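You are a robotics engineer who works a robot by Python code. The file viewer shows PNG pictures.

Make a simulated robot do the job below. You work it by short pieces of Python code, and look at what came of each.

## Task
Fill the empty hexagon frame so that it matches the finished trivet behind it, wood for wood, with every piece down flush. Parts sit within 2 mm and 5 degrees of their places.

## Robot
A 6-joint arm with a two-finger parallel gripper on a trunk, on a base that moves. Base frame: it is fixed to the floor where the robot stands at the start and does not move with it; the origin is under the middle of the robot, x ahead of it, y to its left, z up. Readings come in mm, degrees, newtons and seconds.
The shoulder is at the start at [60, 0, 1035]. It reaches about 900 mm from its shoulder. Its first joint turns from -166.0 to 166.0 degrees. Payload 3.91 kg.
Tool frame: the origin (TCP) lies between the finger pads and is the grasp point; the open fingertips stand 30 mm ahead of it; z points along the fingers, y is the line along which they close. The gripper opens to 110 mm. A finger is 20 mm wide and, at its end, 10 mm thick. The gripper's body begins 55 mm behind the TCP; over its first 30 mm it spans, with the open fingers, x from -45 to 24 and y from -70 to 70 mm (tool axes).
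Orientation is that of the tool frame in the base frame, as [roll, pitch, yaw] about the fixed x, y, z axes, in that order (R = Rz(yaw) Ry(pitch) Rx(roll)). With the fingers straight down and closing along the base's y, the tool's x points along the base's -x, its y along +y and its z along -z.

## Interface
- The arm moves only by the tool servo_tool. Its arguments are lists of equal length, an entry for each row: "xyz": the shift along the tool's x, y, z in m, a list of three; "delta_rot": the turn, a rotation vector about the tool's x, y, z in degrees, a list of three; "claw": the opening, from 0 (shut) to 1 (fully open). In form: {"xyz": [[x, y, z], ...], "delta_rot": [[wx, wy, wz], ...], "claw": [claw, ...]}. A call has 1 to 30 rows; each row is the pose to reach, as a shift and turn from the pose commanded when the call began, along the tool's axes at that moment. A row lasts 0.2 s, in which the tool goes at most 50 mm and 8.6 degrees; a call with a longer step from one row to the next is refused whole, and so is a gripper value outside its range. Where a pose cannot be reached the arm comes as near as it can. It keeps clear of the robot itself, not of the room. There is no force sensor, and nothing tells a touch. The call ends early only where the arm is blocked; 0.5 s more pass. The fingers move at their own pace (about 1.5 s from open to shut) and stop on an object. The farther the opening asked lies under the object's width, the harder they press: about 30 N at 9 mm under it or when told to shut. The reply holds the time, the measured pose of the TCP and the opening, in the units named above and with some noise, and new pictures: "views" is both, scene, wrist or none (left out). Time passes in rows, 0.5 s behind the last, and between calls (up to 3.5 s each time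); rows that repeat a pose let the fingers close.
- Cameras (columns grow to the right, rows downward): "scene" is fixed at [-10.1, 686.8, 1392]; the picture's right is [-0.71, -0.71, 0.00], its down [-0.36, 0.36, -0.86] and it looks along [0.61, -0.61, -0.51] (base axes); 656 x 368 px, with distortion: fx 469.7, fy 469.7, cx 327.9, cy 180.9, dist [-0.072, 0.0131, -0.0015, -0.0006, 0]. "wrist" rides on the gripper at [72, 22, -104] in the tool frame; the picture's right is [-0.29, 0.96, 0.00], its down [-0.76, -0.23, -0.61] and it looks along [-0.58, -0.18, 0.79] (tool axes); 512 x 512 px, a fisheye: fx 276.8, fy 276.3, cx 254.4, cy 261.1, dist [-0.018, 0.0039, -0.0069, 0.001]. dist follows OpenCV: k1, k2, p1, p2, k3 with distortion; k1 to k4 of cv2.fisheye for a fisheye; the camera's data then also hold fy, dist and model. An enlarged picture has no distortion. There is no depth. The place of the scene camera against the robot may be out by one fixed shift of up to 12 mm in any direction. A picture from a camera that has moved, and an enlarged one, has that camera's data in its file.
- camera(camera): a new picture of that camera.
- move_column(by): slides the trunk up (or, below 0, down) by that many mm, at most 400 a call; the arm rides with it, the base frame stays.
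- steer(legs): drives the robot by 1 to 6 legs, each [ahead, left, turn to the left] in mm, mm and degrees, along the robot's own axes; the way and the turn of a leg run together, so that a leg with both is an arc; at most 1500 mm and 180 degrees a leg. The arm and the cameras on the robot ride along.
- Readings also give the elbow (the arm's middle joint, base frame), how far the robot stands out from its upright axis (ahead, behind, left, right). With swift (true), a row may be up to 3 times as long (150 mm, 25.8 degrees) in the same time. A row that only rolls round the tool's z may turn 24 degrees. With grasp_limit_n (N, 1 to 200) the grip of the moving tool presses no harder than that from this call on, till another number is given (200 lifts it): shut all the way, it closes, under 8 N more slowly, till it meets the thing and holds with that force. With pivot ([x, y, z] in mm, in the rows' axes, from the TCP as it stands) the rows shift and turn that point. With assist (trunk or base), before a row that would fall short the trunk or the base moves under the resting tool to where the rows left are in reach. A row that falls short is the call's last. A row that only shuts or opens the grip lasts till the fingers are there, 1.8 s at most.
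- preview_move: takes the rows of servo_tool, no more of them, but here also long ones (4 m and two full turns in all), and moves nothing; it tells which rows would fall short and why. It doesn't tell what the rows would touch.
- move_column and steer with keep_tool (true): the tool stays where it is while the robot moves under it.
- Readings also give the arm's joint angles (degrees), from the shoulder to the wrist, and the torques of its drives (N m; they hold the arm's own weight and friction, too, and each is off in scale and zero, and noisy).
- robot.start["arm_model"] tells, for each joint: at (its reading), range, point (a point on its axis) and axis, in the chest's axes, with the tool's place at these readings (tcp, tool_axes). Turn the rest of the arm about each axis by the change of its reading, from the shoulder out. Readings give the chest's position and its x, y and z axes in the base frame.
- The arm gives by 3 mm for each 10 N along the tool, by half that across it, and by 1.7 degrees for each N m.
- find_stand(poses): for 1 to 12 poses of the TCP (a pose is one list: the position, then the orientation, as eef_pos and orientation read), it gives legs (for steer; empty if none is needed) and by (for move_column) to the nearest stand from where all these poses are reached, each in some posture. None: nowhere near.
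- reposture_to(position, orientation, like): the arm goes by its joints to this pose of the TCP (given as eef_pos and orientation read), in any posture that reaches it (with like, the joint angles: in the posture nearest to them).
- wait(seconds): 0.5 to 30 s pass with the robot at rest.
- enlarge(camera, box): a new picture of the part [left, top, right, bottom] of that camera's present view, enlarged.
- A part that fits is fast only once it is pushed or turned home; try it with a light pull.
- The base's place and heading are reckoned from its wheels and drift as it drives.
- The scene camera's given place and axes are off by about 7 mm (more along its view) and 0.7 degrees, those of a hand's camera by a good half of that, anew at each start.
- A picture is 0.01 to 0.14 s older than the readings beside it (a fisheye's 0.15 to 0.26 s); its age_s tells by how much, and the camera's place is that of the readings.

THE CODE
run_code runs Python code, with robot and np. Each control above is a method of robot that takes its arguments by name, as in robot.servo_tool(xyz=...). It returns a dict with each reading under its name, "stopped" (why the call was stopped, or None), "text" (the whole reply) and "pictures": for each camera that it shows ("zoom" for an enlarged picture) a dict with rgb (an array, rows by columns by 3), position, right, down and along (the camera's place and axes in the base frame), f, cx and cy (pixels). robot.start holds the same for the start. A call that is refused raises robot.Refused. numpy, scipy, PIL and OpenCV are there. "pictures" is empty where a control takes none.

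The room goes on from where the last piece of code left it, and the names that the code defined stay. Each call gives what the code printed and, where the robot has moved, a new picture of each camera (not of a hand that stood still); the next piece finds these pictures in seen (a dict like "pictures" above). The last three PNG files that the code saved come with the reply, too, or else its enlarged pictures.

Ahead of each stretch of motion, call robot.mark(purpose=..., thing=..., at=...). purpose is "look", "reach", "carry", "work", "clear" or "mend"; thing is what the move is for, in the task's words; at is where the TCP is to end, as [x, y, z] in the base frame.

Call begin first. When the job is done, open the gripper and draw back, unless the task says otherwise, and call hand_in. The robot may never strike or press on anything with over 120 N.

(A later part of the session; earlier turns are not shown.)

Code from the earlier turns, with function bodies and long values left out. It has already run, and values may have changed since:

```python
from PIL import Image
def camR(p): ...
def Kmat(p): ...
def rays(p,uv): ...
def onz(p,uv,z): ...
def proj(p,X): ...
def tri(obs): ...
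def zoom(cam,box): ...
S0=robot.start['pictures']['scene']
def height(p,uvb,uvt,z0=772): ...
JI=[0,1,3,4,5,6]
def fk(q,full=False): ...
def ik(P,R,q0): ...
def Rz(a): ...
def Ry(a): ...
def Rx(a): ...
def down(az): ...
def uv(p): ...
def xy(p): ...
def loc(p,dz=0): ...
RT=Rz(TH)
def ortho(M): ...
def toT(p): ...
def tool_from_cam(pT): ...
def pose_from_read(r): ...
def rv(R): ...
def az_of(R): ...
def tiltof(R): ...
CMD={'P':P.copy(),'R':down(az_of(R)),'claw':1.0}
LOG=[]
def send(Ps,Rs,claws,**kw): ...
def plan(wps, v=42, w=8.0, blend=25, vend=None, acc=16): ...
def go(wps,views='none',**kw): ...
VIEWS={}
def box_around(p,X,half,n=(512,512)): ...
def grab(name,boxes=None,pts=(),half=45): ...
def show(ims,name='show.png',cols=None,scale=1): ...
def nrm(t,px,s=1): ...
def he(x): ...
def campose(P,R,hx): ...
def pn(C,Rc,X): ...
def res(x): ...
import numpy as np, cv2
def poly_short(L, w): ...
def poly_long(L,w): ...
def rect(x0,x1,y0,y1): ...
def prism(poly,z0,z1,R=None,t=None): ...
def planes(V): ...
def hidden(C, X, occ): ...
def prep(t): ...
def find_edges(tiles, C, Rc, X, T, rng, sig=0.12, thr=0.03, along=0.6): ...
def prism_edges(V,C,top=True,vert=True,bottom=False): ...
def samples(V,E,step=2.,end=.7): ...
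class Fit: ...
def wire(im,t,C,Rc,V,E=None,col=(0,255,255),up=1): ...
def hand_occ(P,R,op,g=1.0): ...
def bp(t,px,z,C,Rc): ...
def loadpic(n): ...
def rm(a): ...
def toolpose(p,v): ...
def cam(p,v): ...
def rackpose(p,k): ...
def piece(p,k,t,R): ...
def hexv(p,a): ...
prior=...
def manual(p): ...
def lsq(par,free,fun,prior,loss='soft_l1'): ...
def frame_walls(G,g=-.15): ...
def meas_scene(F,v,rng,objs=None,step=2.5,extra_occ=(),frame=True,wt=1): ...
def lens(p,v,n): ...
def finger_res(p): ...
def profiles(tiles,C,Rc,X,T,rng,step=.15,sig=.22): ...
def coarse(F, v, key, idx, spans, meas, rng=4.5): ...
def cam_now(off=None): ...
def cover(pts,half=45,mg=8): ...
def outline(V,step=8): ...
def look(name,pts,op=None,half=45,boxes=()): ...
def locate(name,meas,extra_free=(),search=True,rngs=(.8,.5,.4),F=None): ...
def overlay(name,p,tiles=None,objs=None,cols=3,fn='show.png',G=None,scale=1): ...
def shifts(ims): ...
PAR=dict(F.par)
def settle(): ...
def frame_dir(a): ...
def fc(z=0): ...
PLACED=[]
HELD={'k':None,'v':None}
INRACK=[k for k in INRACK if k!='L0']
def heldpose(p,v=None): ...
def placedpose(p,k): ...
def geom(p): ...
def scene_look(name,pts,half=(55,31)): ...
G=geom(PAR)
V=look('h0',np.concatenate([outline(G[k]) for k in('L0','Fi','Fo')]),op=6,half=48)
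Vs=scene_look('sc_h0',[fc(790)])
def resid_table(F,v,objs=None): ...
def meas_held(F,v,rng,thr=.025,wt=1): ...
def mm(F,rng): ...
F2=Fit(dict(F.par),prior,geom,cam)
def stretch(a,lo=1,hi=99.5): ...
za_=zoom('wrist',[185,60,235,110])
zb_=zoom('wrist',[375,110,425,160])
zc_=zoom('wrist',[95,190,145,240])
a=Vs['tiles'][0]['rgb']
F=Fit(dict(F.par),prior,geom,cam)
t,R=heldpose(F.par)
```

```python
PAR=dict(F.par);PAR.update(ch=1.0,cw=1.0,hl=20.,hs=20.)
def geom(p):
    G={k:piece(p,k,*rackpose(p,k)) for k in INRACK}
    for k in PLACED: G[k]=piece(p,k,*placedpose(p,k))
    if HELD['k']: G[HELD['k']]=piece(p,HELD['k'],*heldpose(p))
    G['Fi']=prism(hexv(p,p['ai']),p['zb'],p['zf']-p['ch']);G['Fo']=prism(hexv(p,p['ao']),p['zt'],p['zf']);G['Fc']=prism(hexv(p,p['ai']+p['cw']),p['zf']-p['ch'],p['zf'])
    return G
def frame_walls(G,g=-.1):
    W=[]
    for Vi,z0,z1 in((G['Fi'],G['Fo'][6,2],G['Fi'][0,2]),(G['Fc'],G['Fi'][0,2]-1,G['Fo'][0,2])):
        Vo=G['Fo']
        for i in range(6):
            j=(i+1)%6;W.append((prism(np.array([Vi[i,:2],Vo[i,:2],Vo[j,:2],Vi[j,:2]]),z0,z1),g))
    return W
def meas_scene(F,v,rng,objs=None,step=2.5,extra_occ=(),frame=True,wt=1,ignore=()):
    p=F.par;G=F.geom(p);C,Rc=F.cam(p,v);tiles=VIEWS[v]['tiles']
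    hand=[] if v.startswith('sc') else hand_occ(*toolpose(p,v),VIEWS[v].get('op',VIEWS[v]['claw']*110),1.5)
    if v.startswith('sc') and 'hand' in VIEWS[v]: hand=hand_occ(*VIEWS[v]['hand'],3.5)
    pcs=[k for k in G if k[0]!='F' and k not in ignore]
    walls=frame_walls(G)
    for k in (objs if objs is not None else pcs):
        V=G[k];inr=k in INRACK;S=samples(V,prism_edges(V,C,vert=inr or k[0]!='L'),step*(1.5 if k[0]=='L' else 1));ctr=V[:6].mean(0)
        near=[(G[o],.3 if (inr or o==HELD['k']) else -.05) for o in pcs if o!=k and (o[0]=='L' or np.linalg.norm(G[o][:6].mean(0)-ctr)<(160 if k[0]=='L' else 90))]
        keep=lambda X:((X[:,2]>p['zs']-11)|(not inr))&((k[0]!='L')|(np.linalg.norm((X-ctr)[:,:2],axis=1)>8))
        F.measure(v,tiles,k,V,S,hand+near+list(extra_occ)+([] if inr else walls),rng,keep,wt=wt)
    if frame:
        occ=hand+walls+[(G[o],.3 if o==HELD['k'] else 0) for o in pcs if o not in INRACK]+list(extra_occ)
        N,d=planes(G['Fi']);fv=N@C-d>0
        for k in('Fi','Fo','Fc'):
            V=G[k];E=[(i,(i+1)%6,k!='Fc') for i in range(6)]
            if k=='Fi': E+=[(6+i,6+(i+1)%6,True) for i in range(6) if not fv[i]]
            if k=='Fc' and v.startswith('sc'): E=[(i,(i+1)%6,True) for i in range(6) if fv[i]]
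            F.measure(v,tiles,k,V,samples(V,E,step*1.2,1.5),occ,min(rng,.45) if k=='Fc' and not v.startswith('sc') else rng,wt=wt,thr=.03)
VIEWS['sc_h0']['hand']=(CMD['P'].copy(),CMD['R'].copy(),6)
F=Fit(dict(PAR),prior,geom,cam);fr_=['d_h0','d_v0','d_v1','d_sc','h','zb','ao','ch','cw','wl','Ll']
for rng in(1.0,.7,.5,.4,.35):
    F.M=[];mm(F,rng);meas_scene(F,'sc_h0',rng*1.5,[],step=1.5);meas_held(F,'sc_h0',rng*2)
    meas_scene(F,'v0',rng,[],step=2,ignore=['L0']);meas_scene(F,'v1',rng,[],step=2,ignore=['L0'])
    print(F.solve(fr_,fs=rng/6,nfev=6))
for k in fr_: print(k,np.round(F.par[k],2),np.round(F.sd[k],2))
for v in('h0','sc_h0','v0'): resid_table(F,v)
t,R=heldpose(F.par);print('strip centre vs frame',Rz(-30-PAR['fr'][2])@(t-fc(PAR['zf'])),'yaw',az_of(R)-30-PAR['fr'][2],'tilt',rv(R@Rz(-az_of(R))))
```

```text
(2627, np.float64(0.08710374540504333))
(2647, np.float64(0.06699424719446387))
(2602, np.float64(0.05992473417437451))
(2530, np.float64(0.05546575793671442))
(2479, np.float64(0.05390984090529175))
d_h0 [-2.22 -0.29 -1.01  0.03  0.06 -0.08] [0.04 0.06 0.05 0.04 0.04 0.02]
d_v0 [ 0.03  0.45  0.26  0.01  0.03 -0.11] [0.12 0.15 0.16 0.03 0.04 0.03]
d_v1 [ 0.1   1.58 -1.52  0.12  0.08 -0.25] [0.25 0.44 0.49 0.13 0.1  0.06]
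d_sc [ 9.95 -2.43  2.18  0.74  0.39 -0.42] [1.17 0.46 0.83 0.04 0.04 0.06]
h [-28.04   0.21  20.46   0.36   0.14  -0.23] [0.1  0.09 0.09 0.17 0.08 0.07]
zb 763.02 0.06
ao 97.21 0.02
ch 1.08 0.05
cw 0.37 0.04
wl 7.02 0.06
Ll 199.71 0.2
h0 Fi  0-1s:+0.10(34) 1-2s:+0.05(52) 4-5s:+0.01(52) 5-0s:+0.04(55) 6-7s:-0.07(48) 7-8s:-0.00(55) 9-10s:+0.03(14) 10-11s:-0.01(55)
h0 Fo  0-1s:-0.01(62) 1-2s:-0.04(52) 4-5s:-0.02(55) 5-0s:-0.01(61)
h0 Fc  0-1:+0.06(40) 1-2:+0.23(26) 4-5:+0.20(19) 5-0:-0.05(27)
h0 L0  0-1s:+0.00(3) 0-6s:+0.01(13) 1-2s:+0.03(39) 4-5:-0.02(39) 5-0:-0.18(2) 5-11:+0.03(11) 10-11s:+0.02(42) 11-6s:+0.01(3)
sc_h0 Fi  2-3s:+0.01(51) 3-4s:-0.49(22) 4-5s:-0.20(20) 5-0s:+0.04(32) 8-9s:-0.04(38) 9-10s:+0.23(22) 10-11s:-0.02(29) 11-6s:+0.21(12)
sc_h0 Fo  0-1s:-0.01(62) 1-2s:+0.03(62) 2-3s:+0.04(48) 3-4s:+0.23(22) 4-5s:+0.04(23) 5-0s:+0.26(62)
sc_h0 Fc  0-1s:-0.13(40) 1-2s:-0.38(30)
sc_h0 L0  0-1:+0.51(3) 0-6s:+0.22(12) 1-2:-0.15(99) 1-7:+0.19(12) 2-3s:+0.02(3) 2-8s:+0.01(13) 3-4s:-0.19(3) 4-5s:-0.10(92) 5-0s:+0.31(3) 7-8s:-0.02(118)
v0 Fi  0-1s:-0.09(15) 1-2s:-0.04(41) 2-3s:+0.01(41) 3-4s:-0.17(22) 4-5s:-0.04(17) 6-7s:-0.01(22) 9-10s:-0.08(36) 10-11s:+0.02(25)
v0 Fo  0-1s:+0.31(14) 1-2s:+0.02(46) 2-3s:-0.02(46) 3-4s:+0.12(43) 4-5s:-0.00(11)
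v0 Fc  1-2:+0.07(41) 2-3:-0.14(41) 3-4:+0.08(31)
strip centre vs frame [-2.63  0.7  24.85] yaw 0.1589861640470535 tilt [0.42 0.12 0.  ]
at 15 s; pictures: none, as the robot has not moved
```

```python
PAR=dict(F.par);PAR.update(cw=.9,hl=20.1,hs=20.1)
def aim(p,ctr,yaw,ztop,ref=15):
    # commanded pose that brings the held piece's centre (ref mm under its top) over ctr, at yaw, with its top at ztop
    t,R=heldpose(p);dy=(yaw-az_of(R)+180)%360-180;D=Rz(dy);b=t-ref*R[:,2]
    Pt,_=toolpose(p,HELD['v']);P0,R0=VIEWS[HELD['v']]['prior']
    newP=np.r_[ctr[:2],b[2]+ztop-t[2]]+D@(Pt-b)
    return P0+(newP-Pt),D@R0
def hold_look(name,pts,half=48,op=6):
    prev=PAR.get('d_'+str(HELD['v']),np.zeros(6))
    V=look(name,pts,op=op,half=half);HELD['v']=name;return V
Pn,Rn=aim(PAR,fc(),30+PAR['fr'][2],PAR['zf']+22.0);print(Pn-CMD['P'],az_of(Rn))
Gp=geom(PAR);d_prev=PAR['d_h0'].copy()
go([(Pn,Rn,0)],v=8);settle()
V=hold_look('h1',np.concatenate([outline(Gp[k]) for k in('L0','Fi','Fo')]),half=55);PAR['d_h1']=d_prev.copy()
prior['h']=(PAR['h'].copy(),np.array([.3,.1,.1,.1,.1,.1]))
def mh(name,objs=(),step=1.5):
    return lambda F,rng:(meas_scene(F,name,rng,list(objs),step=step),meas_held(F,name,rng))
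F=locate('h1',mh('h1'),['h'],search=False,rngs=(1.,.6,.4,.35));print('h',F.par['h']);resid_table(F,'h1')
def report(p,ctr,yaw):
    t,R=heldpose(p);b=t-15*R[:,2];e=Rz(-yaw)@(b-ctr);print('piece vs place: along %.2f across %.2f top %.2f yaw %.2f'%(e[0],e[1],t[2]-p['zf'],(az_of(R)-yaw+180)%360-180),'tilt',rv(Rz(-az_of(R))@R)[:2])
report(F.par,fc(),30+PAR['fr'][2])
```

```text
[ 2.7   0.52 -2.85] 29.64339431605479
t 15.7 rows 1 cmd [ 570.6  -427.45  827.52] err [-0.93 -2.59  0.38] rot [0.12 0.19 0.16] open 6.0 q [ 21.6  38.6  79.5   0.   62.1 129.9] 
h1 off [-2.12 -0.59 -0.69 -0.01  0.06  0.08] sd [0.04 0.06 0.03 0.04 0.04 0.02] n,med 795 0.031 
h [-28.02   0.21  20.47   0.4    0.13  -0.24]
h1 Fi  0-1s:+0.08(34) 1-2s:+0.06(49) 4-5s:+0.02(49) 5-0s:+0.03(55) 6-7s:-0.03(48) 7-8s:-0.00(55) 9-10s:-0.00(8) 10-11s:-0.00(55)
h1 Fo  0-1s:+0.01(61) 1-2s:-0.03(50) 4-5s:-0.02(52) 5-0s:-0.00(62)
h1 Fc  0-1:-0.12(19) 4-5:-0.31(34) 5-0:-0.11(17)
h1 L0  0-1s:+0.02(3) 0-6s:+0.01(13) 1-2s:+0.01(39) 4-5:-0.03(39) 5-0:+0.11(2) 5-11:+0.22(5) 10-11s:+0.01(43) 11-6s:+0.04(3)
piece vs place: along -0.04 across -0.40 top 22.31 yaw 0.16 tilt [ 0.42 -0.08]
at 16 s; pictures: scene, wrist, 156_zoom.png, 157_zoom.png, 158_zoom.png
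```

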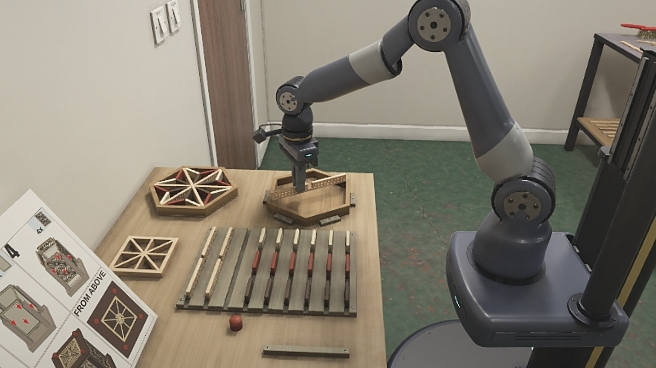

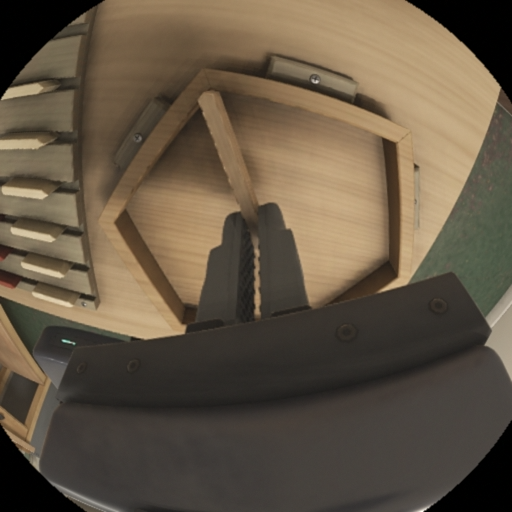

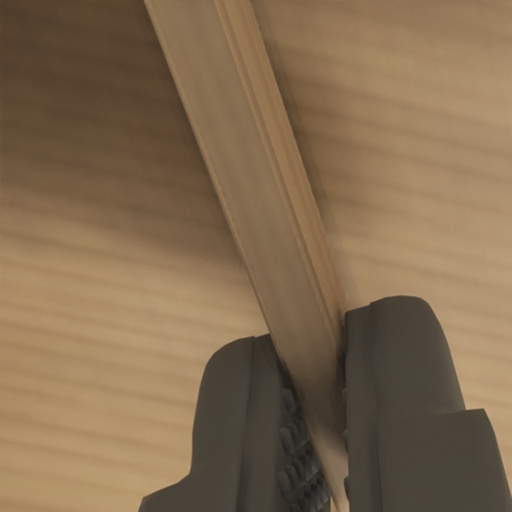

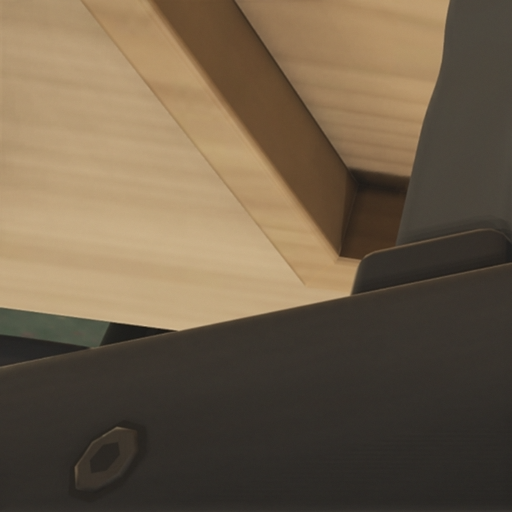

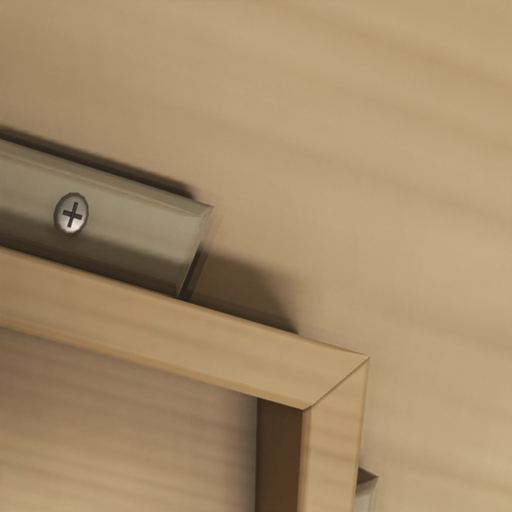

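```python
PAR=dict(F.par)
def tq(r=None): 
    r=r or LOG[-1][2];return np.array(r['joint torques'])[JI]
print('tq',tq())
Pn,Rn=aim(PAR,fc(),30+PAR['fr'][2],PAR['zf']-0.2)
P0=CMD['P'].copy();Pm=np.r_[(Pn[:2]*.7+P0[:2]*.3),P0[2]-2.5];Pn[:2]=Pm[:2]
go([(Pm,Rn,0),(Pn,Rn,0)],v=[4,7],blend=0);print('tq',tq());settle();print('tq',tq())
Gp=geom(PAR);d_prev=PAR['d_h1'].copy()
pts=np.concatenate([outline(Gp[k]) for k in('Fi','Fo')]+[outline(Gp['L0'])-[0,0,22]])
V=hold_look('h2',pts,half=60);PAR['d_h2']=d_prev.copy();prior['h']=(PAR['h'].copy(),np.array([.5,.2,.5,.2,.3,.1]))
def mh(name,objs=(),step=1.5):
    return lambda F,rng:(meas_scene(F,name,rng,list(objs),step=step),meas_held(F,name,rng))
def meas_held(F,v,rng,thr=.025,wt=1):
    p=F.par;G=F.geom(p);k=HELD['k'];V=G[k];C,Rc=F.cam(p,v);ctr=V[:6].mean(0)
    occ=hand_occ(*toolpose(p,HELD['v']),VIEWS[HELD['v']]['op'],.6 if not v.startswith('sc') else 2)
    if V[6:,2].min()<p['zf']: occ+=frame_walls(G,0)+[(G[o],0) for o in PLACED]
    S=samples(V,prism_edges(V,C,bottom=V[6:,2].min()>p['zf']-15),1.5,.5)
    F.measure(v,VIEWS[v]['tiles'],k,V,S,occ,rng,lambda X:(k[0]!='L')|(np.linalg.norm((X-ctr)[:,:2],axis=1)>8),wt=wt,thr=thr)
F=locate('h2',mh('h2'),['h'],search=False,rngs=(1.,.6,.4,.35));print('h',F.par['h']);report(F.par,fc(),30+PAR['fr'][2])
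Vs=scene_look('sc_h2',[fc(785)]);show(Vs['tiles'],'a.png',scale=2)
```

```text
tq [  0.58 -17.16  -7.15  -0.07   0.04   0.1 ]
t 17.4 rows 4 cmd [ 570.51 -427.24  805.01] err [-0.12 -3.05 10.49] rot [-0.05  0.09 -0.09] open 6.5 q [ 21.5  40.   79.7   0.   60.4 130.4] 
tq [ 0.08 -4.91 -2.16  0.02 -1.78  0.12]
tq [ 0.55 -5.79 -2.63  0.11 -1.83  0.13]
h2 off [-1.73 -0.09 -1.17  0.14 -0.18 -0.1 ] sd [0.07 0.11 0.28 0.15 0.17 0.04] n,med 323 0.05 
h [-28.41   0.04  20.27   0.4    0.2   -0.28]
piece vs place: along 0.37 across 0.41 top -0.61 yaw -0.13 tilt [ 0.43 -0.42]
at 18 s; pictures: scene, wrist, a.png
```

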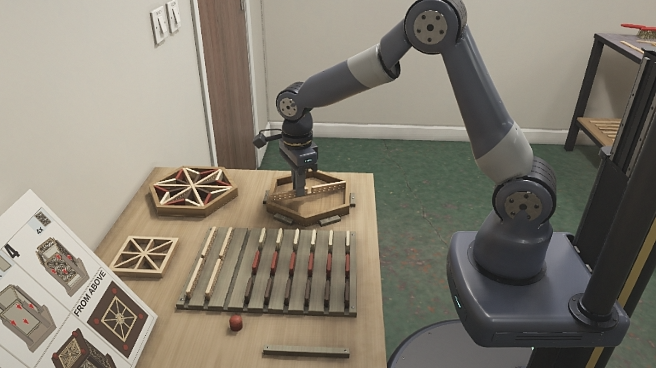

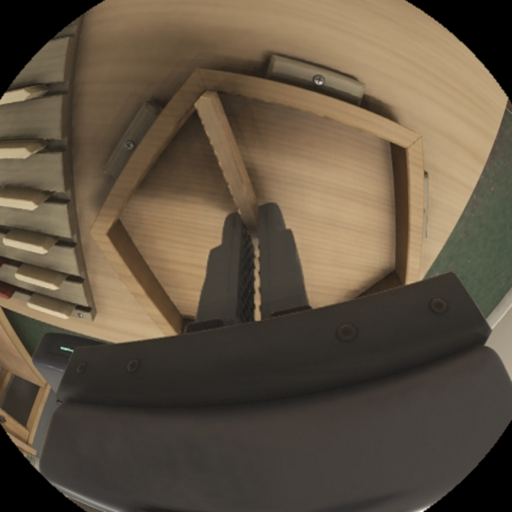

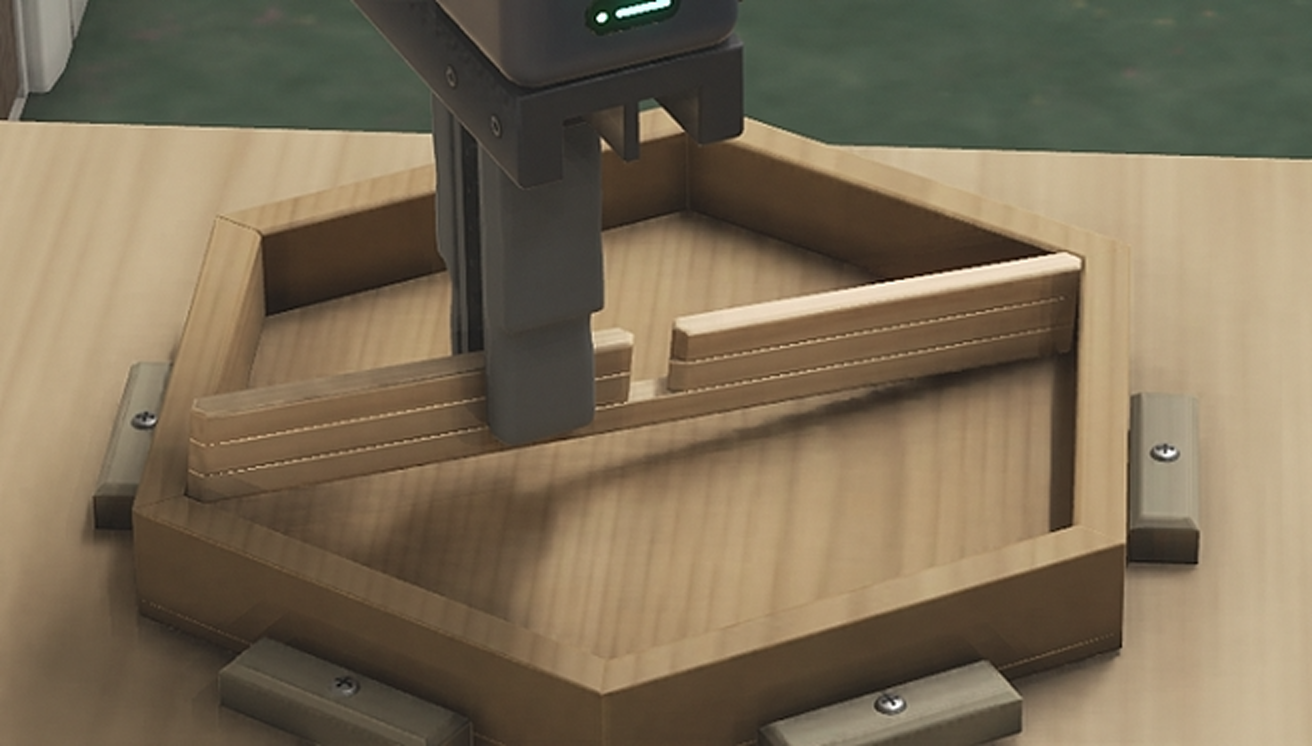

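```python
za_=toT(zoom('wrist',[180,62,230,112]))
zs1=toT(zoom('scene',[262,170,322,204]));zs2=toT(zoom('scene',[262,185,302,208]));zs3=toT(zoom('scene',[325,172,365,195]))
show([stretch(za_)],'a.png',scale=2)
show([stretch(zs2),stretch(zs3)],'b.png',cols=1,scale=1.5)
PAR['d_h2']=PAR['d_h1']+[0,0,10,0,0,0];prior['d_h2']=(PAR['d_h2'].copy(),np.array([2,2,2,1,1,1.]))
HELD['k']=None
F=locate('h2',lambda F,rng:meas_scene(F,'h2',rng,[],step=1.5),rngs=(1.5,1,.6,.4));resid_table(F,'h2')
HELD['k']='L0'
C,Rc=cam(F.par,'h2');im=stretch(za_);G=geom(F.par)
for k in('Fi','Fc','Fo'): wire(im,za_,C,Rc,G[k],[(i,(i+1)%6,0) for i in range(6)])
show([im],'c.png',scale=2)
```

```text
h2 off [-1.85 -0.86  9.62  0.03 -0.01 -0.1 ] sd [0.03 0.06 0.03 0.05 0.04 0.02] n,med 615 0.036 ('coarse', array([ 0.4 , -0.4 ,  0.  , -0.33]), np.float64(0.132), np.float64(0.039))
h2 Fi  0-1s:+0.14(41) 1-2s:+0.07(42) 4-5s:+0.01(42) 5-0s:+0.04(51) 6-7s:-0.06(48) 7-8s:+0.01(53) 10-11s:+0.00(53)
h2 Fo  0-1s:+0.02(55) 1-2s:-0.04(39) 4-5s:-0.00(45) 5-0s:+0.00(62)
h2 Fc  0-1:-0.15(22) 1-2:-0.33(1) 4-5:-0.29(42) 5-0:-0.12(19)
at 18 s; pictures: a.png, b.png, c.png
```

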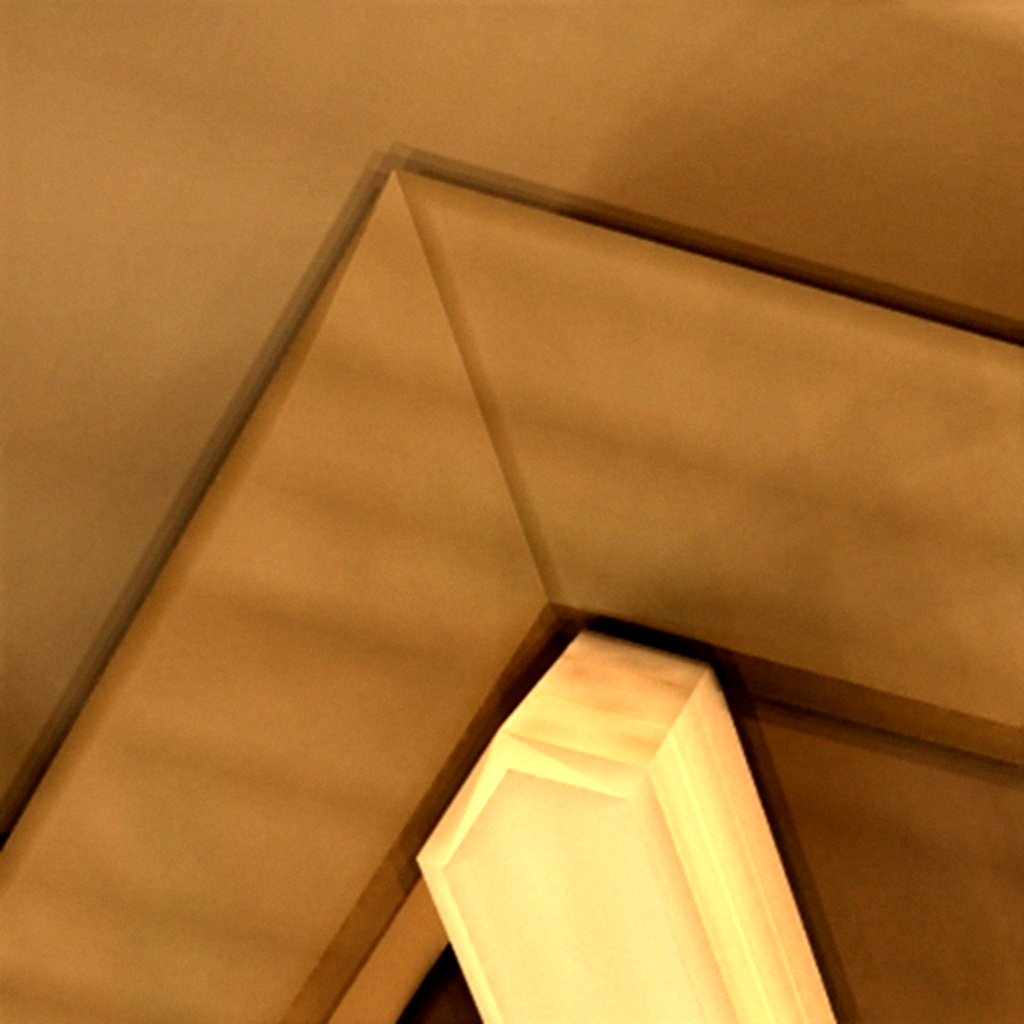

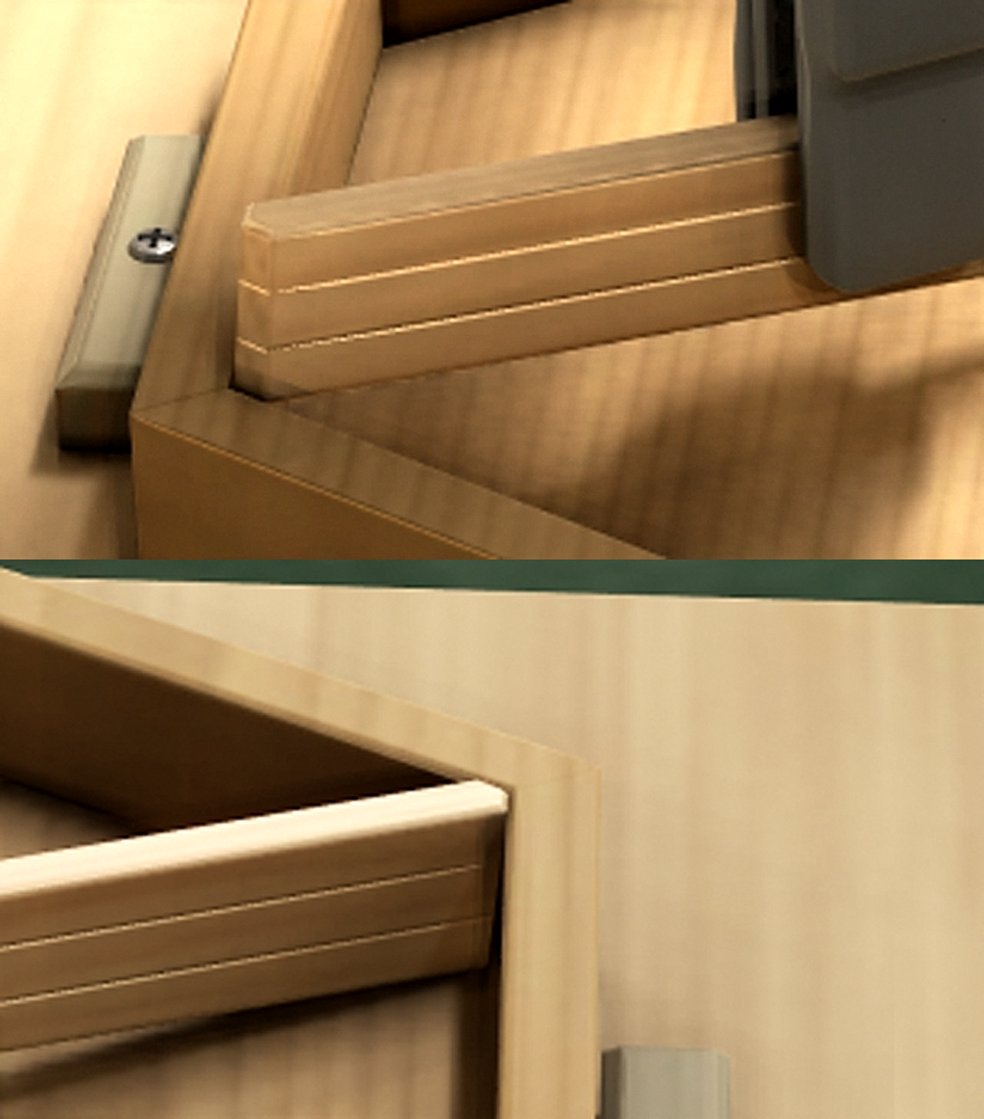

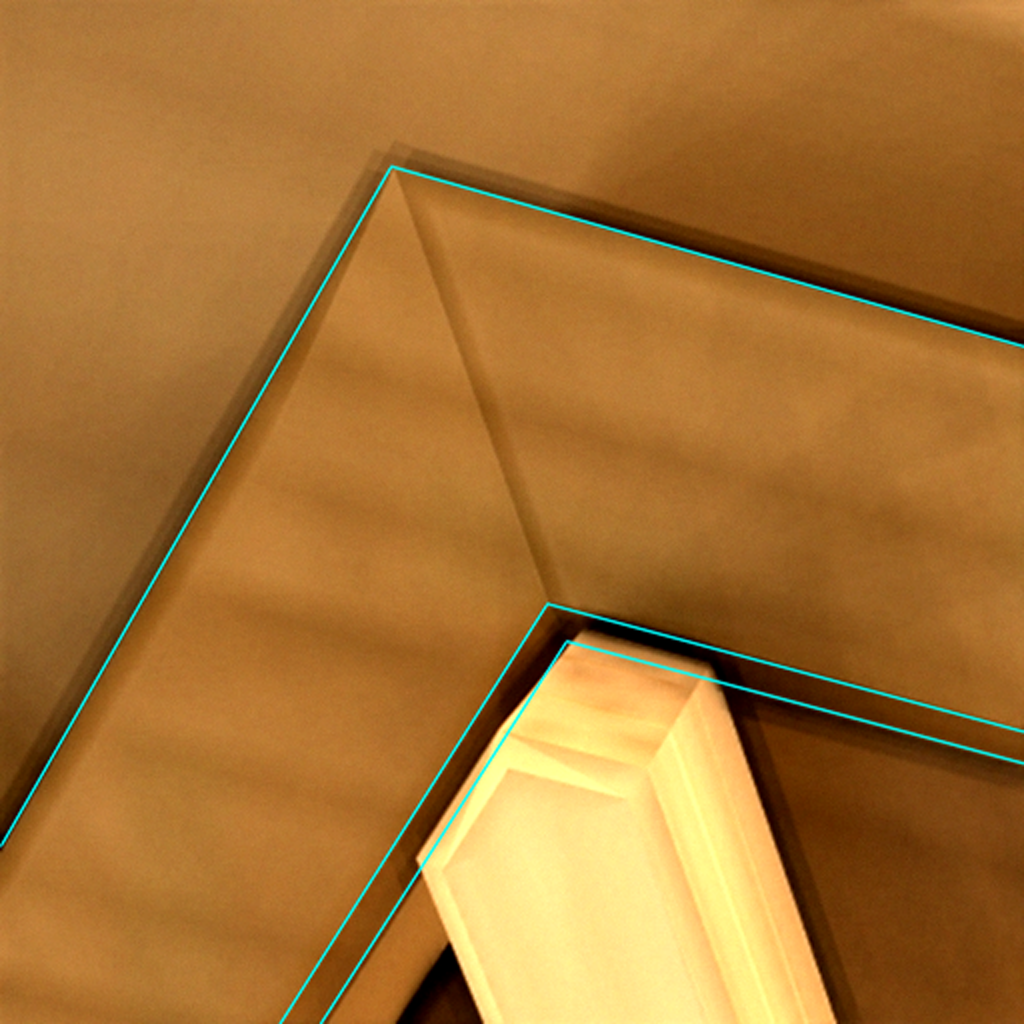

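```python
PAR['d_h2']=F.par['d_h2'].copy()
VIEWS['h2']['tiles'].append(za_)
VIEWS['sc_h2']['hand']=(*toolpose(PAR,'h2'),6);VIEWS['sc_h2']['tiles']+=[zs1]
best=None
p=dict(PAR)
MP2=[('h2',nrm(za_,(418,859),2),1),('h2',nrm(za_,(585,630),2),6),('h2',nrm(za_,(712,665),2),11),('h2',nrm(za_,(497,735),2),0),
     ('sc_h2',nrm(zs2,(243,205),1.5),0),('sc_h2',nrm(zs3,(505,792-559),1.5),3),('sc_h2',nrm(zs2,(272,400),1.5),7),('sc_h2',nrm(zs3,(475,968-559),1.5),8)]
prior['h']=(np.array([-28,.2,18,.4,5,-.24]),np.array([3,.1,5,.2,5,.1]))
p['h']=prior['h'][0].copy()
p=lsq(p,['h'],lambda p:np.concatenate([(pn(*cam(p,v),geom(p)['L0'][i])-n)*(600 if v=='h2' else 1500) for v,n,i in MP2]),prior)
print(p['h'])
F=Fit(p,prior,geom,cam)
for rng in(.8,.5,.4):
    F.M=[];meas_held(F,'h2',rng);meas_held(F,'sc_h2',rng*2);print(F.solve(['h'],fs=rng/5))
print(F.par['h']);resid_table(F,'h2');resid_table(F,'sc_h2');report(F.par,fc(),30+PAR['fr'][2])
Vv=geom(F.par)['L0'];print((Vv-fc(PAR['zf']))@Rz(30+PAR['fr'][2]))
print('corner',PAR['ai']/np.cos(np.pi/6))
PAR['h']=F.par['h'].copy()
```

```text
[-29.03   0.22  20.9    0.36   5.74  -0.22]
(357, np.float64(0.11604569923128913))
(356, np.float64(0.11436098862540839))
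(352, np.float64(0.1076693236224793))
[-28.92   0.15  21.18   0.25   5.6   -0.23]
h2 L0  0-1s:-0.02(3) 0-6s:-0.05(13) 1-2s:-0.01(38) 4-5:+0.02(38) 5-0:-0.02(3) 5-11:-0.04(12)
sc_h2 L0  0-1:+0.14(3) 0-6s:-0.16(13) 1-2:-0.21(101) 1-7:-0.28(9) 2-3s:+0.48(3) 2-8s:+0.18(13) 3-4s:+0.24(3) 4-5s:-0.04(97) 5-0s:-0.11(3)
piece vs place: along 0.65 across -0.36 top 9.37 yaw -0.20 tilt [ 0.26 -5.63]
[[  98.55   -0.76   19.17]
 [  96.55    2.75   18.99]
 [ -98.16    3.42   -0.21]
 [-100.19   -0.08   -0.42]
 [ -98.18   -3.6    -0.24]
 [  96.53   -4.26   18.95]
 [ 100.53   -0.68   -0.83]
 [  98.52    2.84   -1.02]
 [ -96.19    3.5   -20.21]
 [ -98.22    0.    -20.43]
 [ -96.21   -3.51  -20.24]
 [  98.5    -4.18   -1.05]]
corner 100.25763892273646
at 18 s; pictures: none, as the robot has not moved
```

```python
def cmd_for(t,R,h,d):
    # commanded tool pose that puts the held piece (top centre t, axes R) there, given in-hand pose h and arm offset d
    Rt=R@Rx(180)@rm(h[3:]).T;Pt=t-Rt@h[:3];return Pt-d[:3],rm(d[3:]).T@Rt
def pose_by_end(ctr,yaw,L,end,along,z,tilt,across=0):
    # piece whose bottom tip at 'end' (+1/-1) stands at (along,across,z over rim); tilt>0: +x end higher
    R=Rz(yaw)@Ry(-tilt);tip=np.r_[ctr[:2],PAR['zf']]+Rz(yaw)@[along,across,z]
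    return tip-R@[end*L/2,0,-21],R
yawA=30+PAR['fr'][2];dn=np.array([-2.0,-.7,-1.0,0.0,.05,-.05])
t_,R_=pose_by_end(fc(),yawA,PAR['Ll'],-1,-99.4,-3.6,1.7)
Pn,Rn=cmd_for(t_,R_,PAR['h'],dn);print(Pn-CMD['P'],rv(Rn@CMD['R'].T))
robot.mark(purpose='mend',thing='bottom long strip, caught on the rim',at=[float(a) for a in xy(Pn)])
go([(CMD['P']+[0,0,13.5],CMD['R'],0),(Pn,Rn,0)],v=[8,4],w=1.5,blend=0);settle();print('tq',tq())
PAR['d_h3']=dn.copy();VIEWS['h3']={'prior':(CMD['P'].copy(),CMD['R'].copy())};HELD['v']='h3';Gp=geom(PAR)
V=hold_look('h3',np.concatenate([outline(Gp[k]) for k in('L0','Fi','Fo')]),half=55);PAR['d_h3']=dn.copy()
Vs=scene_look('sc_h3',[fc(785)]);Vs['hand']=(*toolpose(PAR,'h3'),6)
prior['h']=(PAR['h'].copy(),np.array([1,.1,1,.2,1,.1]))
F=locate('h3',lambda F,rng:(mh('h3')(F,rng),meas_held(F,'sc_h3',rng*2)),['h'],search=False,rngs=(1.5,1.,.6,.4,.35));print('h',F.par['h']);resid_table(F,'h3');resid_table(F,'sc_h3')
def ends(p,ctr,yaw):
    t,R=heldpose(p);L=p['Ll'] if HELD['k'][0]=='L' else p['Ls']
    for e in(1,-1): print('  end',e,Rz(-yaw)@(t+R@[e*L/2,0,-21]-np.r_[ctr[:2],p['zf']]),end='')
    print(' roll,pitch',rv(Rz(-az_of(R))@R)[:2])
ends(F.par,fc(),yawA);show(Vs['tiles'],'a.png',scale=2)
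```

```text
[ 1.57  1.35 19.57] [-2.15  3.22  0.13]
t 19.8 rows 7 cmd [ 572.08 -425.89  824.58] err [ 1.78 -1.88  0.12] rot [ 0.2  -0.19 -0.21] open 6.2 q [ 20.   40.3  77.2  -3.2  64.7 133.4] 
tq [  0.62 -17.32  -7.22  -0.11   0.07   0.12]
h3 off [-0.75  0.35 -0.13 -0.58 -0.75 -0.2 ] sd [0.16 0.14 0.05 0.09 0.07 0.03] n,med 1034 0.051 
h [-28.93   0.22  20.4    0.22   5.56  -0.19]
h3 Fi  0-1s:+0.01(34) 1-2s:-0.06(48) 4-5s:+0.19(51) 5-0s:-0.37(1) 6-7s:+0.09(44) 7-8s:+0.00(55) 8-9s:-0.49(1) 9-10s:+0.72(13) 10-11s:+0.01(53)
h3 Fo  0-1s:+0.01(61) 1-2s:-0.01(46) 4-5s:-0.04(54) 5-0s:-0.74(31)
h3 Fc  0-1:-0.13(26) 4-5:-0.17(50) 5-0:-0.84(1)
h3 L0  0-1s:-0.01(3) 0-6s:+0.01(13) 1-2s:+0.03(39) 4-5:+0.01(39) 5-0:+0.14(2) 5-11:+0.03(10) 10-11s:-0.00(42) 11-6s:+0.06(3)
sc_h3 L0  0-1:-0.25(3) 0-6s:+0.78(4) 1-2:-0.11(99) 1-7:+0.74(2) 2-8s:+0.48(3) 4-5s:-0.05(95) 5-0s:-0.17(2) 6-7s:-0.19(3) 7-8s:-0.00(103)
  end 1 [102.11  -0.61   4.39]  end -1 [-97.47  -0.04  -2.77] roll,pitch [-0.93 -2.05]
at 20 s; pictures: scene, wrist, a.png
```

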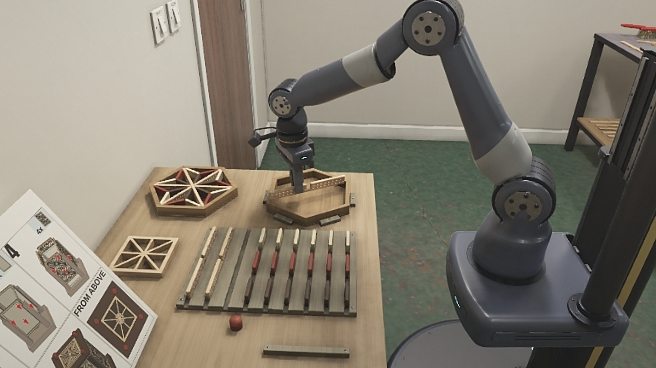

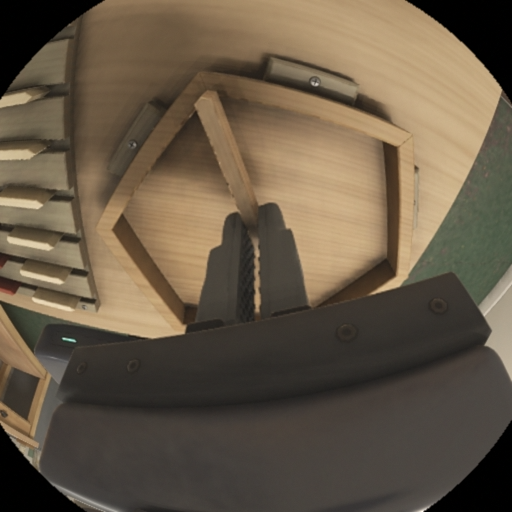

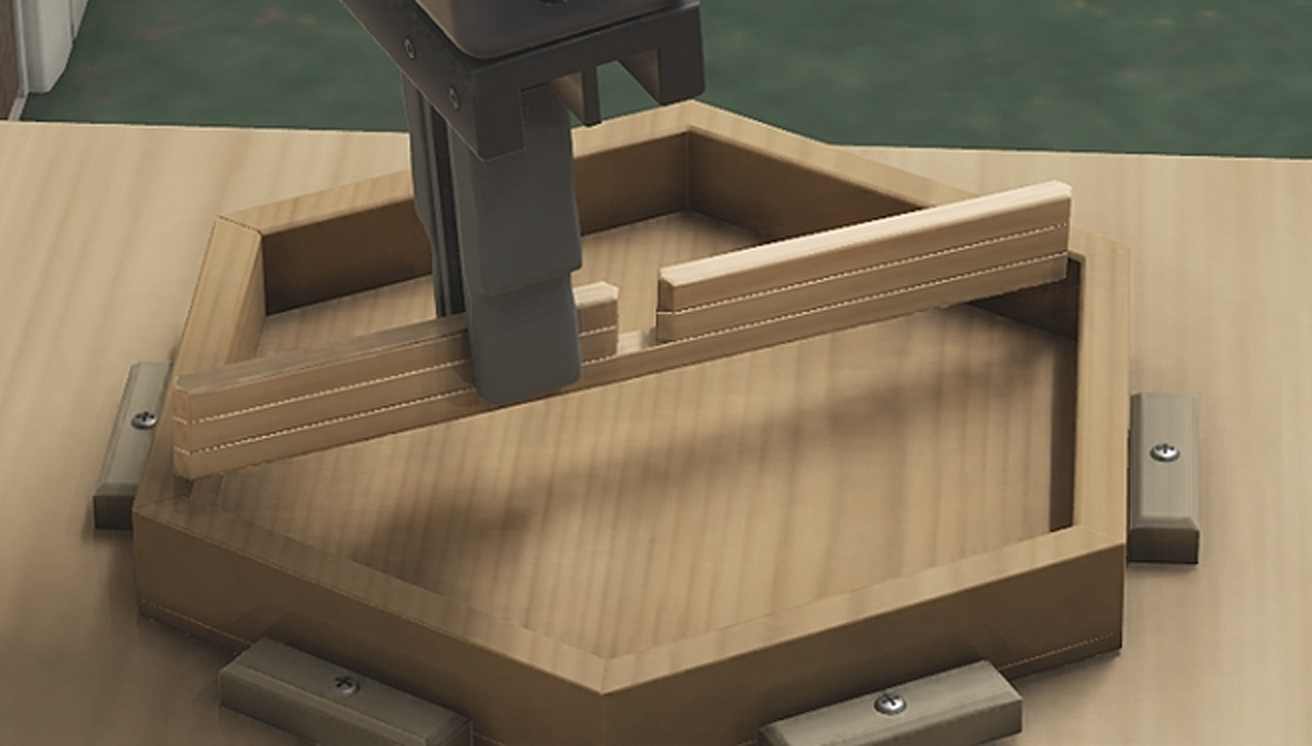

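```python
PAR['h']=F.par['h'].copy();PAR['d_h3']=np.array([0.,0,0,0,0,0])
F=locate('h3',lambda F,rng:meas_scene(F,'h3',rng,[],step=1.5),rngs=(1.5,1.,.6,.4))
prior['h']=(PAR['h'].copy(),np.array([1,.1,1,.2,1,.1]))
F=locate('h3',lambda F,rng:(mh('h3')(F,rng),meas_held(F,'sc_h3',rng*2)),['h'],search=False,rngs=(1.,.6,.4,.35));print('h',F.par['h']);resid_table(F,'h3');resid_table(F,'sc_h3')
ends(F.par,fc(),yawA)
for c,R_,r in LOG[3:]:
    p_,Rr=pose_from_read(r);q=np.array(r['joint angles'])[JI]
    ch=np.array(r['chest axes']).T;Pf,Rf=fk(q);Pf=uv(ch@Pf+r['chest position']);Rf=RT.T@ch@Rf
    print(r['clock'],'read',p_-c,rv(Rr@R_.T),'fk',Pf-c,rv(Rf@R_.T),r['chest position'])
for k in('h0','h1','h2','h3'):
    P_,R_=tool_from_cam(VIEWS[k]['W']);print(k,P_-VIEWS[k]['prior'][0],rv(R_@VIEWS[k]['prior'][1].T),'vision',PAR['d_'+k])
```

```text
h3 off [ 0.5  -0.67 -0.44  0.08 -0.29 -0.17] sd [0.04 0.05 0.03 0.04 0.04 0.02] n,med 626 0.039 ('coarse', array([ 0.8, -0.4, -0.8,  0. ]), np.float64(0.128), np.float64(0.041))
h3 off [ 0.51 -0.67 -0.45  0.09 -0.28 -0.16] sd [0.04 0.05 0.03 0.04 0.04 0.02] n,med 1103 0.044 
h [-28.91   0.22  20.82   0.19   5.69  -0.22]
h3 Fi  0-1s:+0.02(33) 1-2s:+0.09(48) 4-5s:-0.00(49) 5-0s:-0.01(48) 6-7s:-0.02(47) 7-8s:+0.00(55) 9-10s:+0.11(12) 10-11s:-0.00(54)
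h3 Fo  0-1s:-0.01(61) 1-2s:-0.02(47) 4-5s:-0.03(52) 5-0s:+0.08(54)
h3 Fc  0-1:-0.11(26) 1-2:-0.29(2) 4-5:-0.04(21) 5-0:-0.17(11)
h3 L0  0-1s:-0.00(3) 0-6s:-0.01(13) 1-2s:+0.01(39) 4-5:+0.01(39) 5-0:+0.13(2) 5-11:+0.00(10) 10-11s:+0.00(41) 11-6s:+0.09(3)
sc_h3 L0  0-1:+0.04(3) 0-6s:-0.13(11) 1-2:-0.18(87) 1-7:-0.32(9) 2-3s:+0.17(3) 2-8s:-0.13(13) 3-4s:+0.03(3) 4-5s:-0.03(96) 5-0s:-0.70(2) 6-7s:+0.29(3) 7-8s:+0.01(103)
  end 1 [102.68  -1.52   3.79]  end -1 [-96.89  -1.1   -3.59] roll,pitch [-0.15 -2.12]
11.8 read [ 0.43 -0.79  0.79] [-0.3   0.1  -0.27] fk [-0.71 -1.51  0.89] [-0.23  0.12 -0.3 ] [215.3, -159.5, 915.2]
14.8 read [-1.33 -1.03  0.43] [ 0.12  0.19 -0.  ] fk [-2.79 -0.67 -0.01] [ 0.08  0.23 -0.01] [214.3, -158.9, 914.8]
15.3 read [-1.2  -0.88  0.63] [ 0.12  0.19 -0.  ] fk [-2.65 -0.72  0.83] [ 0.05  0.13 -0.01] [214.3, -158.9, 914.8]
15.7 read [-0.93 -2.59  0.38] [0.12 0.19 0.16] fk [-2.93 -1.28  0.53] [0.08 0.23 0.15] [214.4, -158.9, 914.8]
16.2 read [-1.14 -2.53  0.38] [0.12 0.19 0.16] fk [-2.67 -1.33  0.58] [0.05 0.13 0.15] [214.3, -158.9, 914.8]
17.4 read [-0.12 -3.05 10.49] [-0.05  0.09 -0.09] fk [-0.82 -2.69 10.84] [ 0.01  0.03 -0.09] [214.6, -160.2, 914.4]
17.9 read [-0.89 -1.96  9.79] [ 0.09  0.05 -0.09] fk [-0.21 -2.58 10.49] [ 0.06 -0.09 -0.03] [214.8, -160.2, 914.1]
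19.8 read [ 1.78 -1.88  0.12] [ 0.2  -0.19 -0.21] fk [ 0.76 -2.91  0.62] [ 0.1  -0.21 -0.29] [215.9, -160.0, 914.7]
20.3 read [ 1.72 -1.95 -0.08] [ 0.2  -0.19 -0.21] fk [ 0.76 -2.91  0.62] [ 0.1  -0.21 -0.19] [215.9, -160.0, 914.7]
h0 [-2.1  -1.48 -0.49] [0.01 0.14 0.21] vision [-2.22 -0.29 -1.01  0.03  0.06 -0.08]
h1 [-2.33 -1.25 -0.43] [0.1  0.09 0.34] vision [-2.12 -0.59 -0.69 -0.01  0.06  0.08]
h2 [ 0.74 -1.17  9.36] [0.09 0.07 0.1 ] vision [-1.85 -0.86  9.62  0.03 -0.01 -0.1 ]
h3 [ 2.04 -2.57 -1.04] [ 0.09 -0.29 -0.04] vision [ 0.51 -0.67 -0.45  0.09 -0.28 -0.16]
at 20 s; pictures: none, as the robot has not moved
```

```python
CH_p=uv([215.5,-159.7,914.8]);CH_R=Rz(43.3-42)
def ikT(P,R,q0): return ik(CH_R.T@(P-CH_p),CH_R.T@R,q0)[0]
qp=None
for c,R_,r in LOG:
    q=np.array(r['joint angles'])[JI];qc=ikT(c,R_,q);print(r['clock'],'cmd',qc,'read-cmd',q-qc,'dq',0 if qp is None else qc-qp,'tq',np.array(r['joint torques'])[JI]);qp=qc
for k in('v3','h0','h1','h2','h3'):
    q=np.array(LOG[-1][2]['joint angles'])[JI] if k!='v3' else [-9,51,61,0,68,100]
    print(k,ikT(*toolpose(PAR,k),q)-ikT(*VIEWS[k]['prior'],q))
print(LOG[-1][2]['text'])
```

```text
7.5 cmd [ 1.31 28.85 80.27 -0.01 70.89 59.98] read-cmd [ 0.19 -0.05  0.03  0.21  0.11 -0.38] dq 0 tq [  0.9  -15.08  -7.57  -0.02   0.08   0.08]
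9.1 cmd [-5.06 46.86 59.76 -0.01 73.38 96.36] read-cmd [ 0.26  0.04  0.04 -0.19 -0.08 -0.06] dq [ -6.38  18.02 -20.51   0.     2.49  36.38] tq [  0.89 -20.29  -7.71   0.    -0.06   0.05]
10.4 cmd [ -9.19  51.32  60.93  -0.01  67.76 100.81] read-cmd [ 0.19 -0.22  0.07 -0.19  0.24 -0.31] dq [-4.12  4.46  1.16  0.   -5.62  4.45] tq [  0.86 -21.2   -7.63   0.    -0.04   0.06]
11.8 cmd [ -9.2   51.18  61.2   -0.01  67.63 100.83] read-cmd [ 0.1  -0.18  0.1  -0.19  0.17  0.27] dq [-0.02 -0.14  0.27  0.   -0.13  0.02] tq [  0.71 -20.36  -7.45  -0.06   0.05   0.09]
14.8 cmd [ 21.36  38.24  79.74  -0.02  62.02 130.14] read-cmd [ 0.34 -0.14  0.16  0.02  0.18 -0.34] dq [ 30.56 -12.94  18.54  -0.01  -5.61  29.31] tq [  0.51 -17.33  -7.35  -0.04   0.05   0.06]
15.3 cmd [ 21.36  38.24  79.74  -0.02  62.02 130.14] read-cmd [ 0.34 -0.24  0.16  0.02  0.18 -0.34] dq [ 0. -0.  0.  0. -0. -0.] tq [  0.65 -17.09  -7.25  -0.06   0.02   0.09]
15.7 cmd [ 21.19  38.79  79.37  -0.02  61.84 130.46] read-cmd [ 0.41 -0.19  0.13  0.02  0.26 -0.56] dq [-0.17  0.55 -0.37  0.   -0.18  0.33] tq [  0.53 -17.24  -7.13  -0.07  -0.08   0.11]
16.2 cmd [ 21.19  38.79  79.37  -0.02  61.84 130.46] read-cmd [ 0.41 -0.19  0.13  0.02  0.16 -0.56] dq [-0. -0.  0. -0. -0.  0.] tq [  0.58 -17.16  -7.15  -0.07   0.04   0.1 ]
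17.4 cmd [ 21.17  40.79  80.51  -0.02  58.7  130.64] read-cmd [ 0.33 -0.79 -0.81  0.02  1.7  -0.24] dq [-0.02  2.    1.15 -0.   -3.14  0.18] tq [ 0.08 -4.91 -2.16  0.02 -1.78  0.12]
17.9 cmd [ 21.17  40.79  80.51  -0.02  58.7  130.64] read-cmd [ 0.33 -0.79 -0.81  0.12  1.6  -0.34] dq [0. 0. 0. 0. 0. 0.] tq [ 0.55 -5.79 -2.63  0.11 -1.83  0.13]
19.8 cmd [ 19.68  40.3   77.44  -3.4   64.68 133.52] read-cmd [ 0.32 -0.   -0.24  0.2   0.02 -0.12] dq [-1.5  -0.49 -3.08 -3.38  5.98  2.88] tq [  0.59 -16.99  -7.09  -0.09  -0.03   0.08]
20.3 cmd [ 19.68  40.3   77.44  -3.4   64.68 133.52] read-cmd [ 0.32 -0.   -0.24  0.2   0.02 -0.22] dq [-0.  0. -0.  0.  0.  0.] tq [  0.62 -17.32  -7.22  -0.11   0.07   0.12]
v3 [-0.   -0.06  0.09 -0.09  0.01 -0.09]
h0 [ 0.13 -0.14  0.45  0.01 -0.24 -0.06]
h1 [ 0.14 -0.15  0.4  -0.03 -0.2  -0.2 ]
h2 [ 0.18 -1.07 -0.12  0.03  1.18 -0.1 ]
h3 [ 0.13  0.01  0.05  0.18 -0.31 -0.03]
clock: 20.3
eef_pos: [712.7, 66.0, 824.5]
orientation: [179.8, 3.6, 71.4]
opening: 6.2
joint angles: [20.0, 40.3, 0.0, 77.2, -3.2, 64.7, 133.3]
joint torques: [0.62, -17.32, -0.23, -7.22, -0.11, 0.07, 0.12]
elbow: [453.0, -32.8, 1213.8]
trunk travel left (down, up): [-355.0, 235.0]
robot x, y, heading: [212.9, -161.2, 43.3]
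stands out: [621.0, 296.0, 296.0, 296.0]
chest position: [215.9, -160.0, 914.7]
chest axes: [[0.7277, 0.6859, -0.0008], [-0.6859, 0.7277, 0.0], [0.0006, 0.0006, 1.0]]
at 20 s; pictures: none, as the robot has not moved
```

```python
PAR=dict(F.par)
def step_to(t_,R_,name,v=4,w=1.0,scene=False,pts=None,half=55,hsd=(.3,.1,.3,.1,.3,.1),objs=()):
    d=PAR['d_'+HELD['v']].copy()
    if t_ is not None:
        Pn,Rn=cmd_for(t_,R_,PAR['h'],d);print('move',Pn-CMD['P'],rv(Rn@CMD['R'].T))
        go([(Pn,Rn,0)],v=v,w=w);settle();print('tq',tq())
    PAR['d_'+name]=d;VIEWS[name]={'prior':(CMD['P'].copy(),CMD['R'].copy())};HELD['v']=name;Gp=geom(PAR)
    V=look(name,np.concatenate([outline(Gp[k]) for k in(HELD['k'],'Fi','Fo')]) if pts is None else pts,op=6,half=half);PAR['d_'+name]=d
    F=locate(name,lambda F,rng:meas_scene(F,name,rng,list(objs),step=1.5),rngs=(1.,.6))
    prior['h']=(PAR['h'].copy(),np.array(hsd))
    if scene: Vs=scene_look('sc_'+name,[fc(785)]);Vs['hand']=(*toolpose(PAR,name),6)
    F=locate(name,lambda F,rng:(mh(name,objs)(F,rng),scene and meas_held(F,'sc_'+name,rng*2)),['h'],search=False,rngs=(.8,.5,.35));print('h',F.par['h'])
    PAR['h']=F.par['h'].copy();Image.fromarray(V['W']['rgb']).save('w.png') if False else None
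    return F
t_,R_=pose_by_end(fc(),yawA,PAR['Ll'],-1,-99.85,-3.0,1.05)
F=step_to(t_,R_,'h4',scene=True);ends(F.par,fc(),yawA);resid_table(F,'h4');show(VIEWS['sc_h4']['tiles'],'a.png')
```

```text
move [-2.52  0.02 -1.82] [-0.4   1.    0.13]
t 20.9 rows 3 cmd [ 569.57 -425.87  822.75] err [ 0.72 -1.1   0.65] rot [-0.09 -0.19 -0.23] open 6.2 q [ 19.8  40.4  77.4  -4.1  65.2 133.9] 
tq [  0.93 -17.25  -6.82  -0.21   0.27   0.17]
h4 off [ 0.54 -0.35 -0.77 -0.08 -0.24 -0.07] sd [0.03 0.05 0.03 0.03 0.03 0.02] n,med 695 0.049 ('coarse', array([0., 0., 0., 0.]), np.float64(0.128), np.float64(0.042))
h4 off [ 0.52 -0.39 -0.76 -0.05 -0.27 -0.07] sd [0.04 0.05 0.03 0.04 0.04 0.02] n,med 1137 0.04 
h [-28.91   0.18  21.02   0.18   5.79  -0.21]
  end 1 [99.93  0.3   0.23]  end -1 [-99.74  -0.01  -3.51] roll,pitch [-0.11 -1.07]
h4 Fi  0-1s:+0.01(37) 1-2s:+0.09(49) 4-5s:+0.01(50) 5-0s:+0.00(54) 6-7s:-0.00(47) 7-8s:+0.01(55) 9-10s:+0.18(15) 10-11s:-0.00(54)
h4 Fo  0-1s:-0.01(60) 1-2s:-0.03(47) 4-5s:-0.01(53) 5-0s:+0.07(55)
h4 Fc  0-1:-0.15(21) 4-5:-0.28(31) 5-0:-0.14(18)
h4 L0  0-1s:-0.03(3) 0-6s:+0.03(13) 1-2s:+0.00(39) 4-5:+0.00(38) 5-0:+0.08(2) 5-11:+0.01(12) 10-11s:-0.00(42) 11-6s:+0.12(3)
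at 21 s; pictures: scene, wrist, a.png
```

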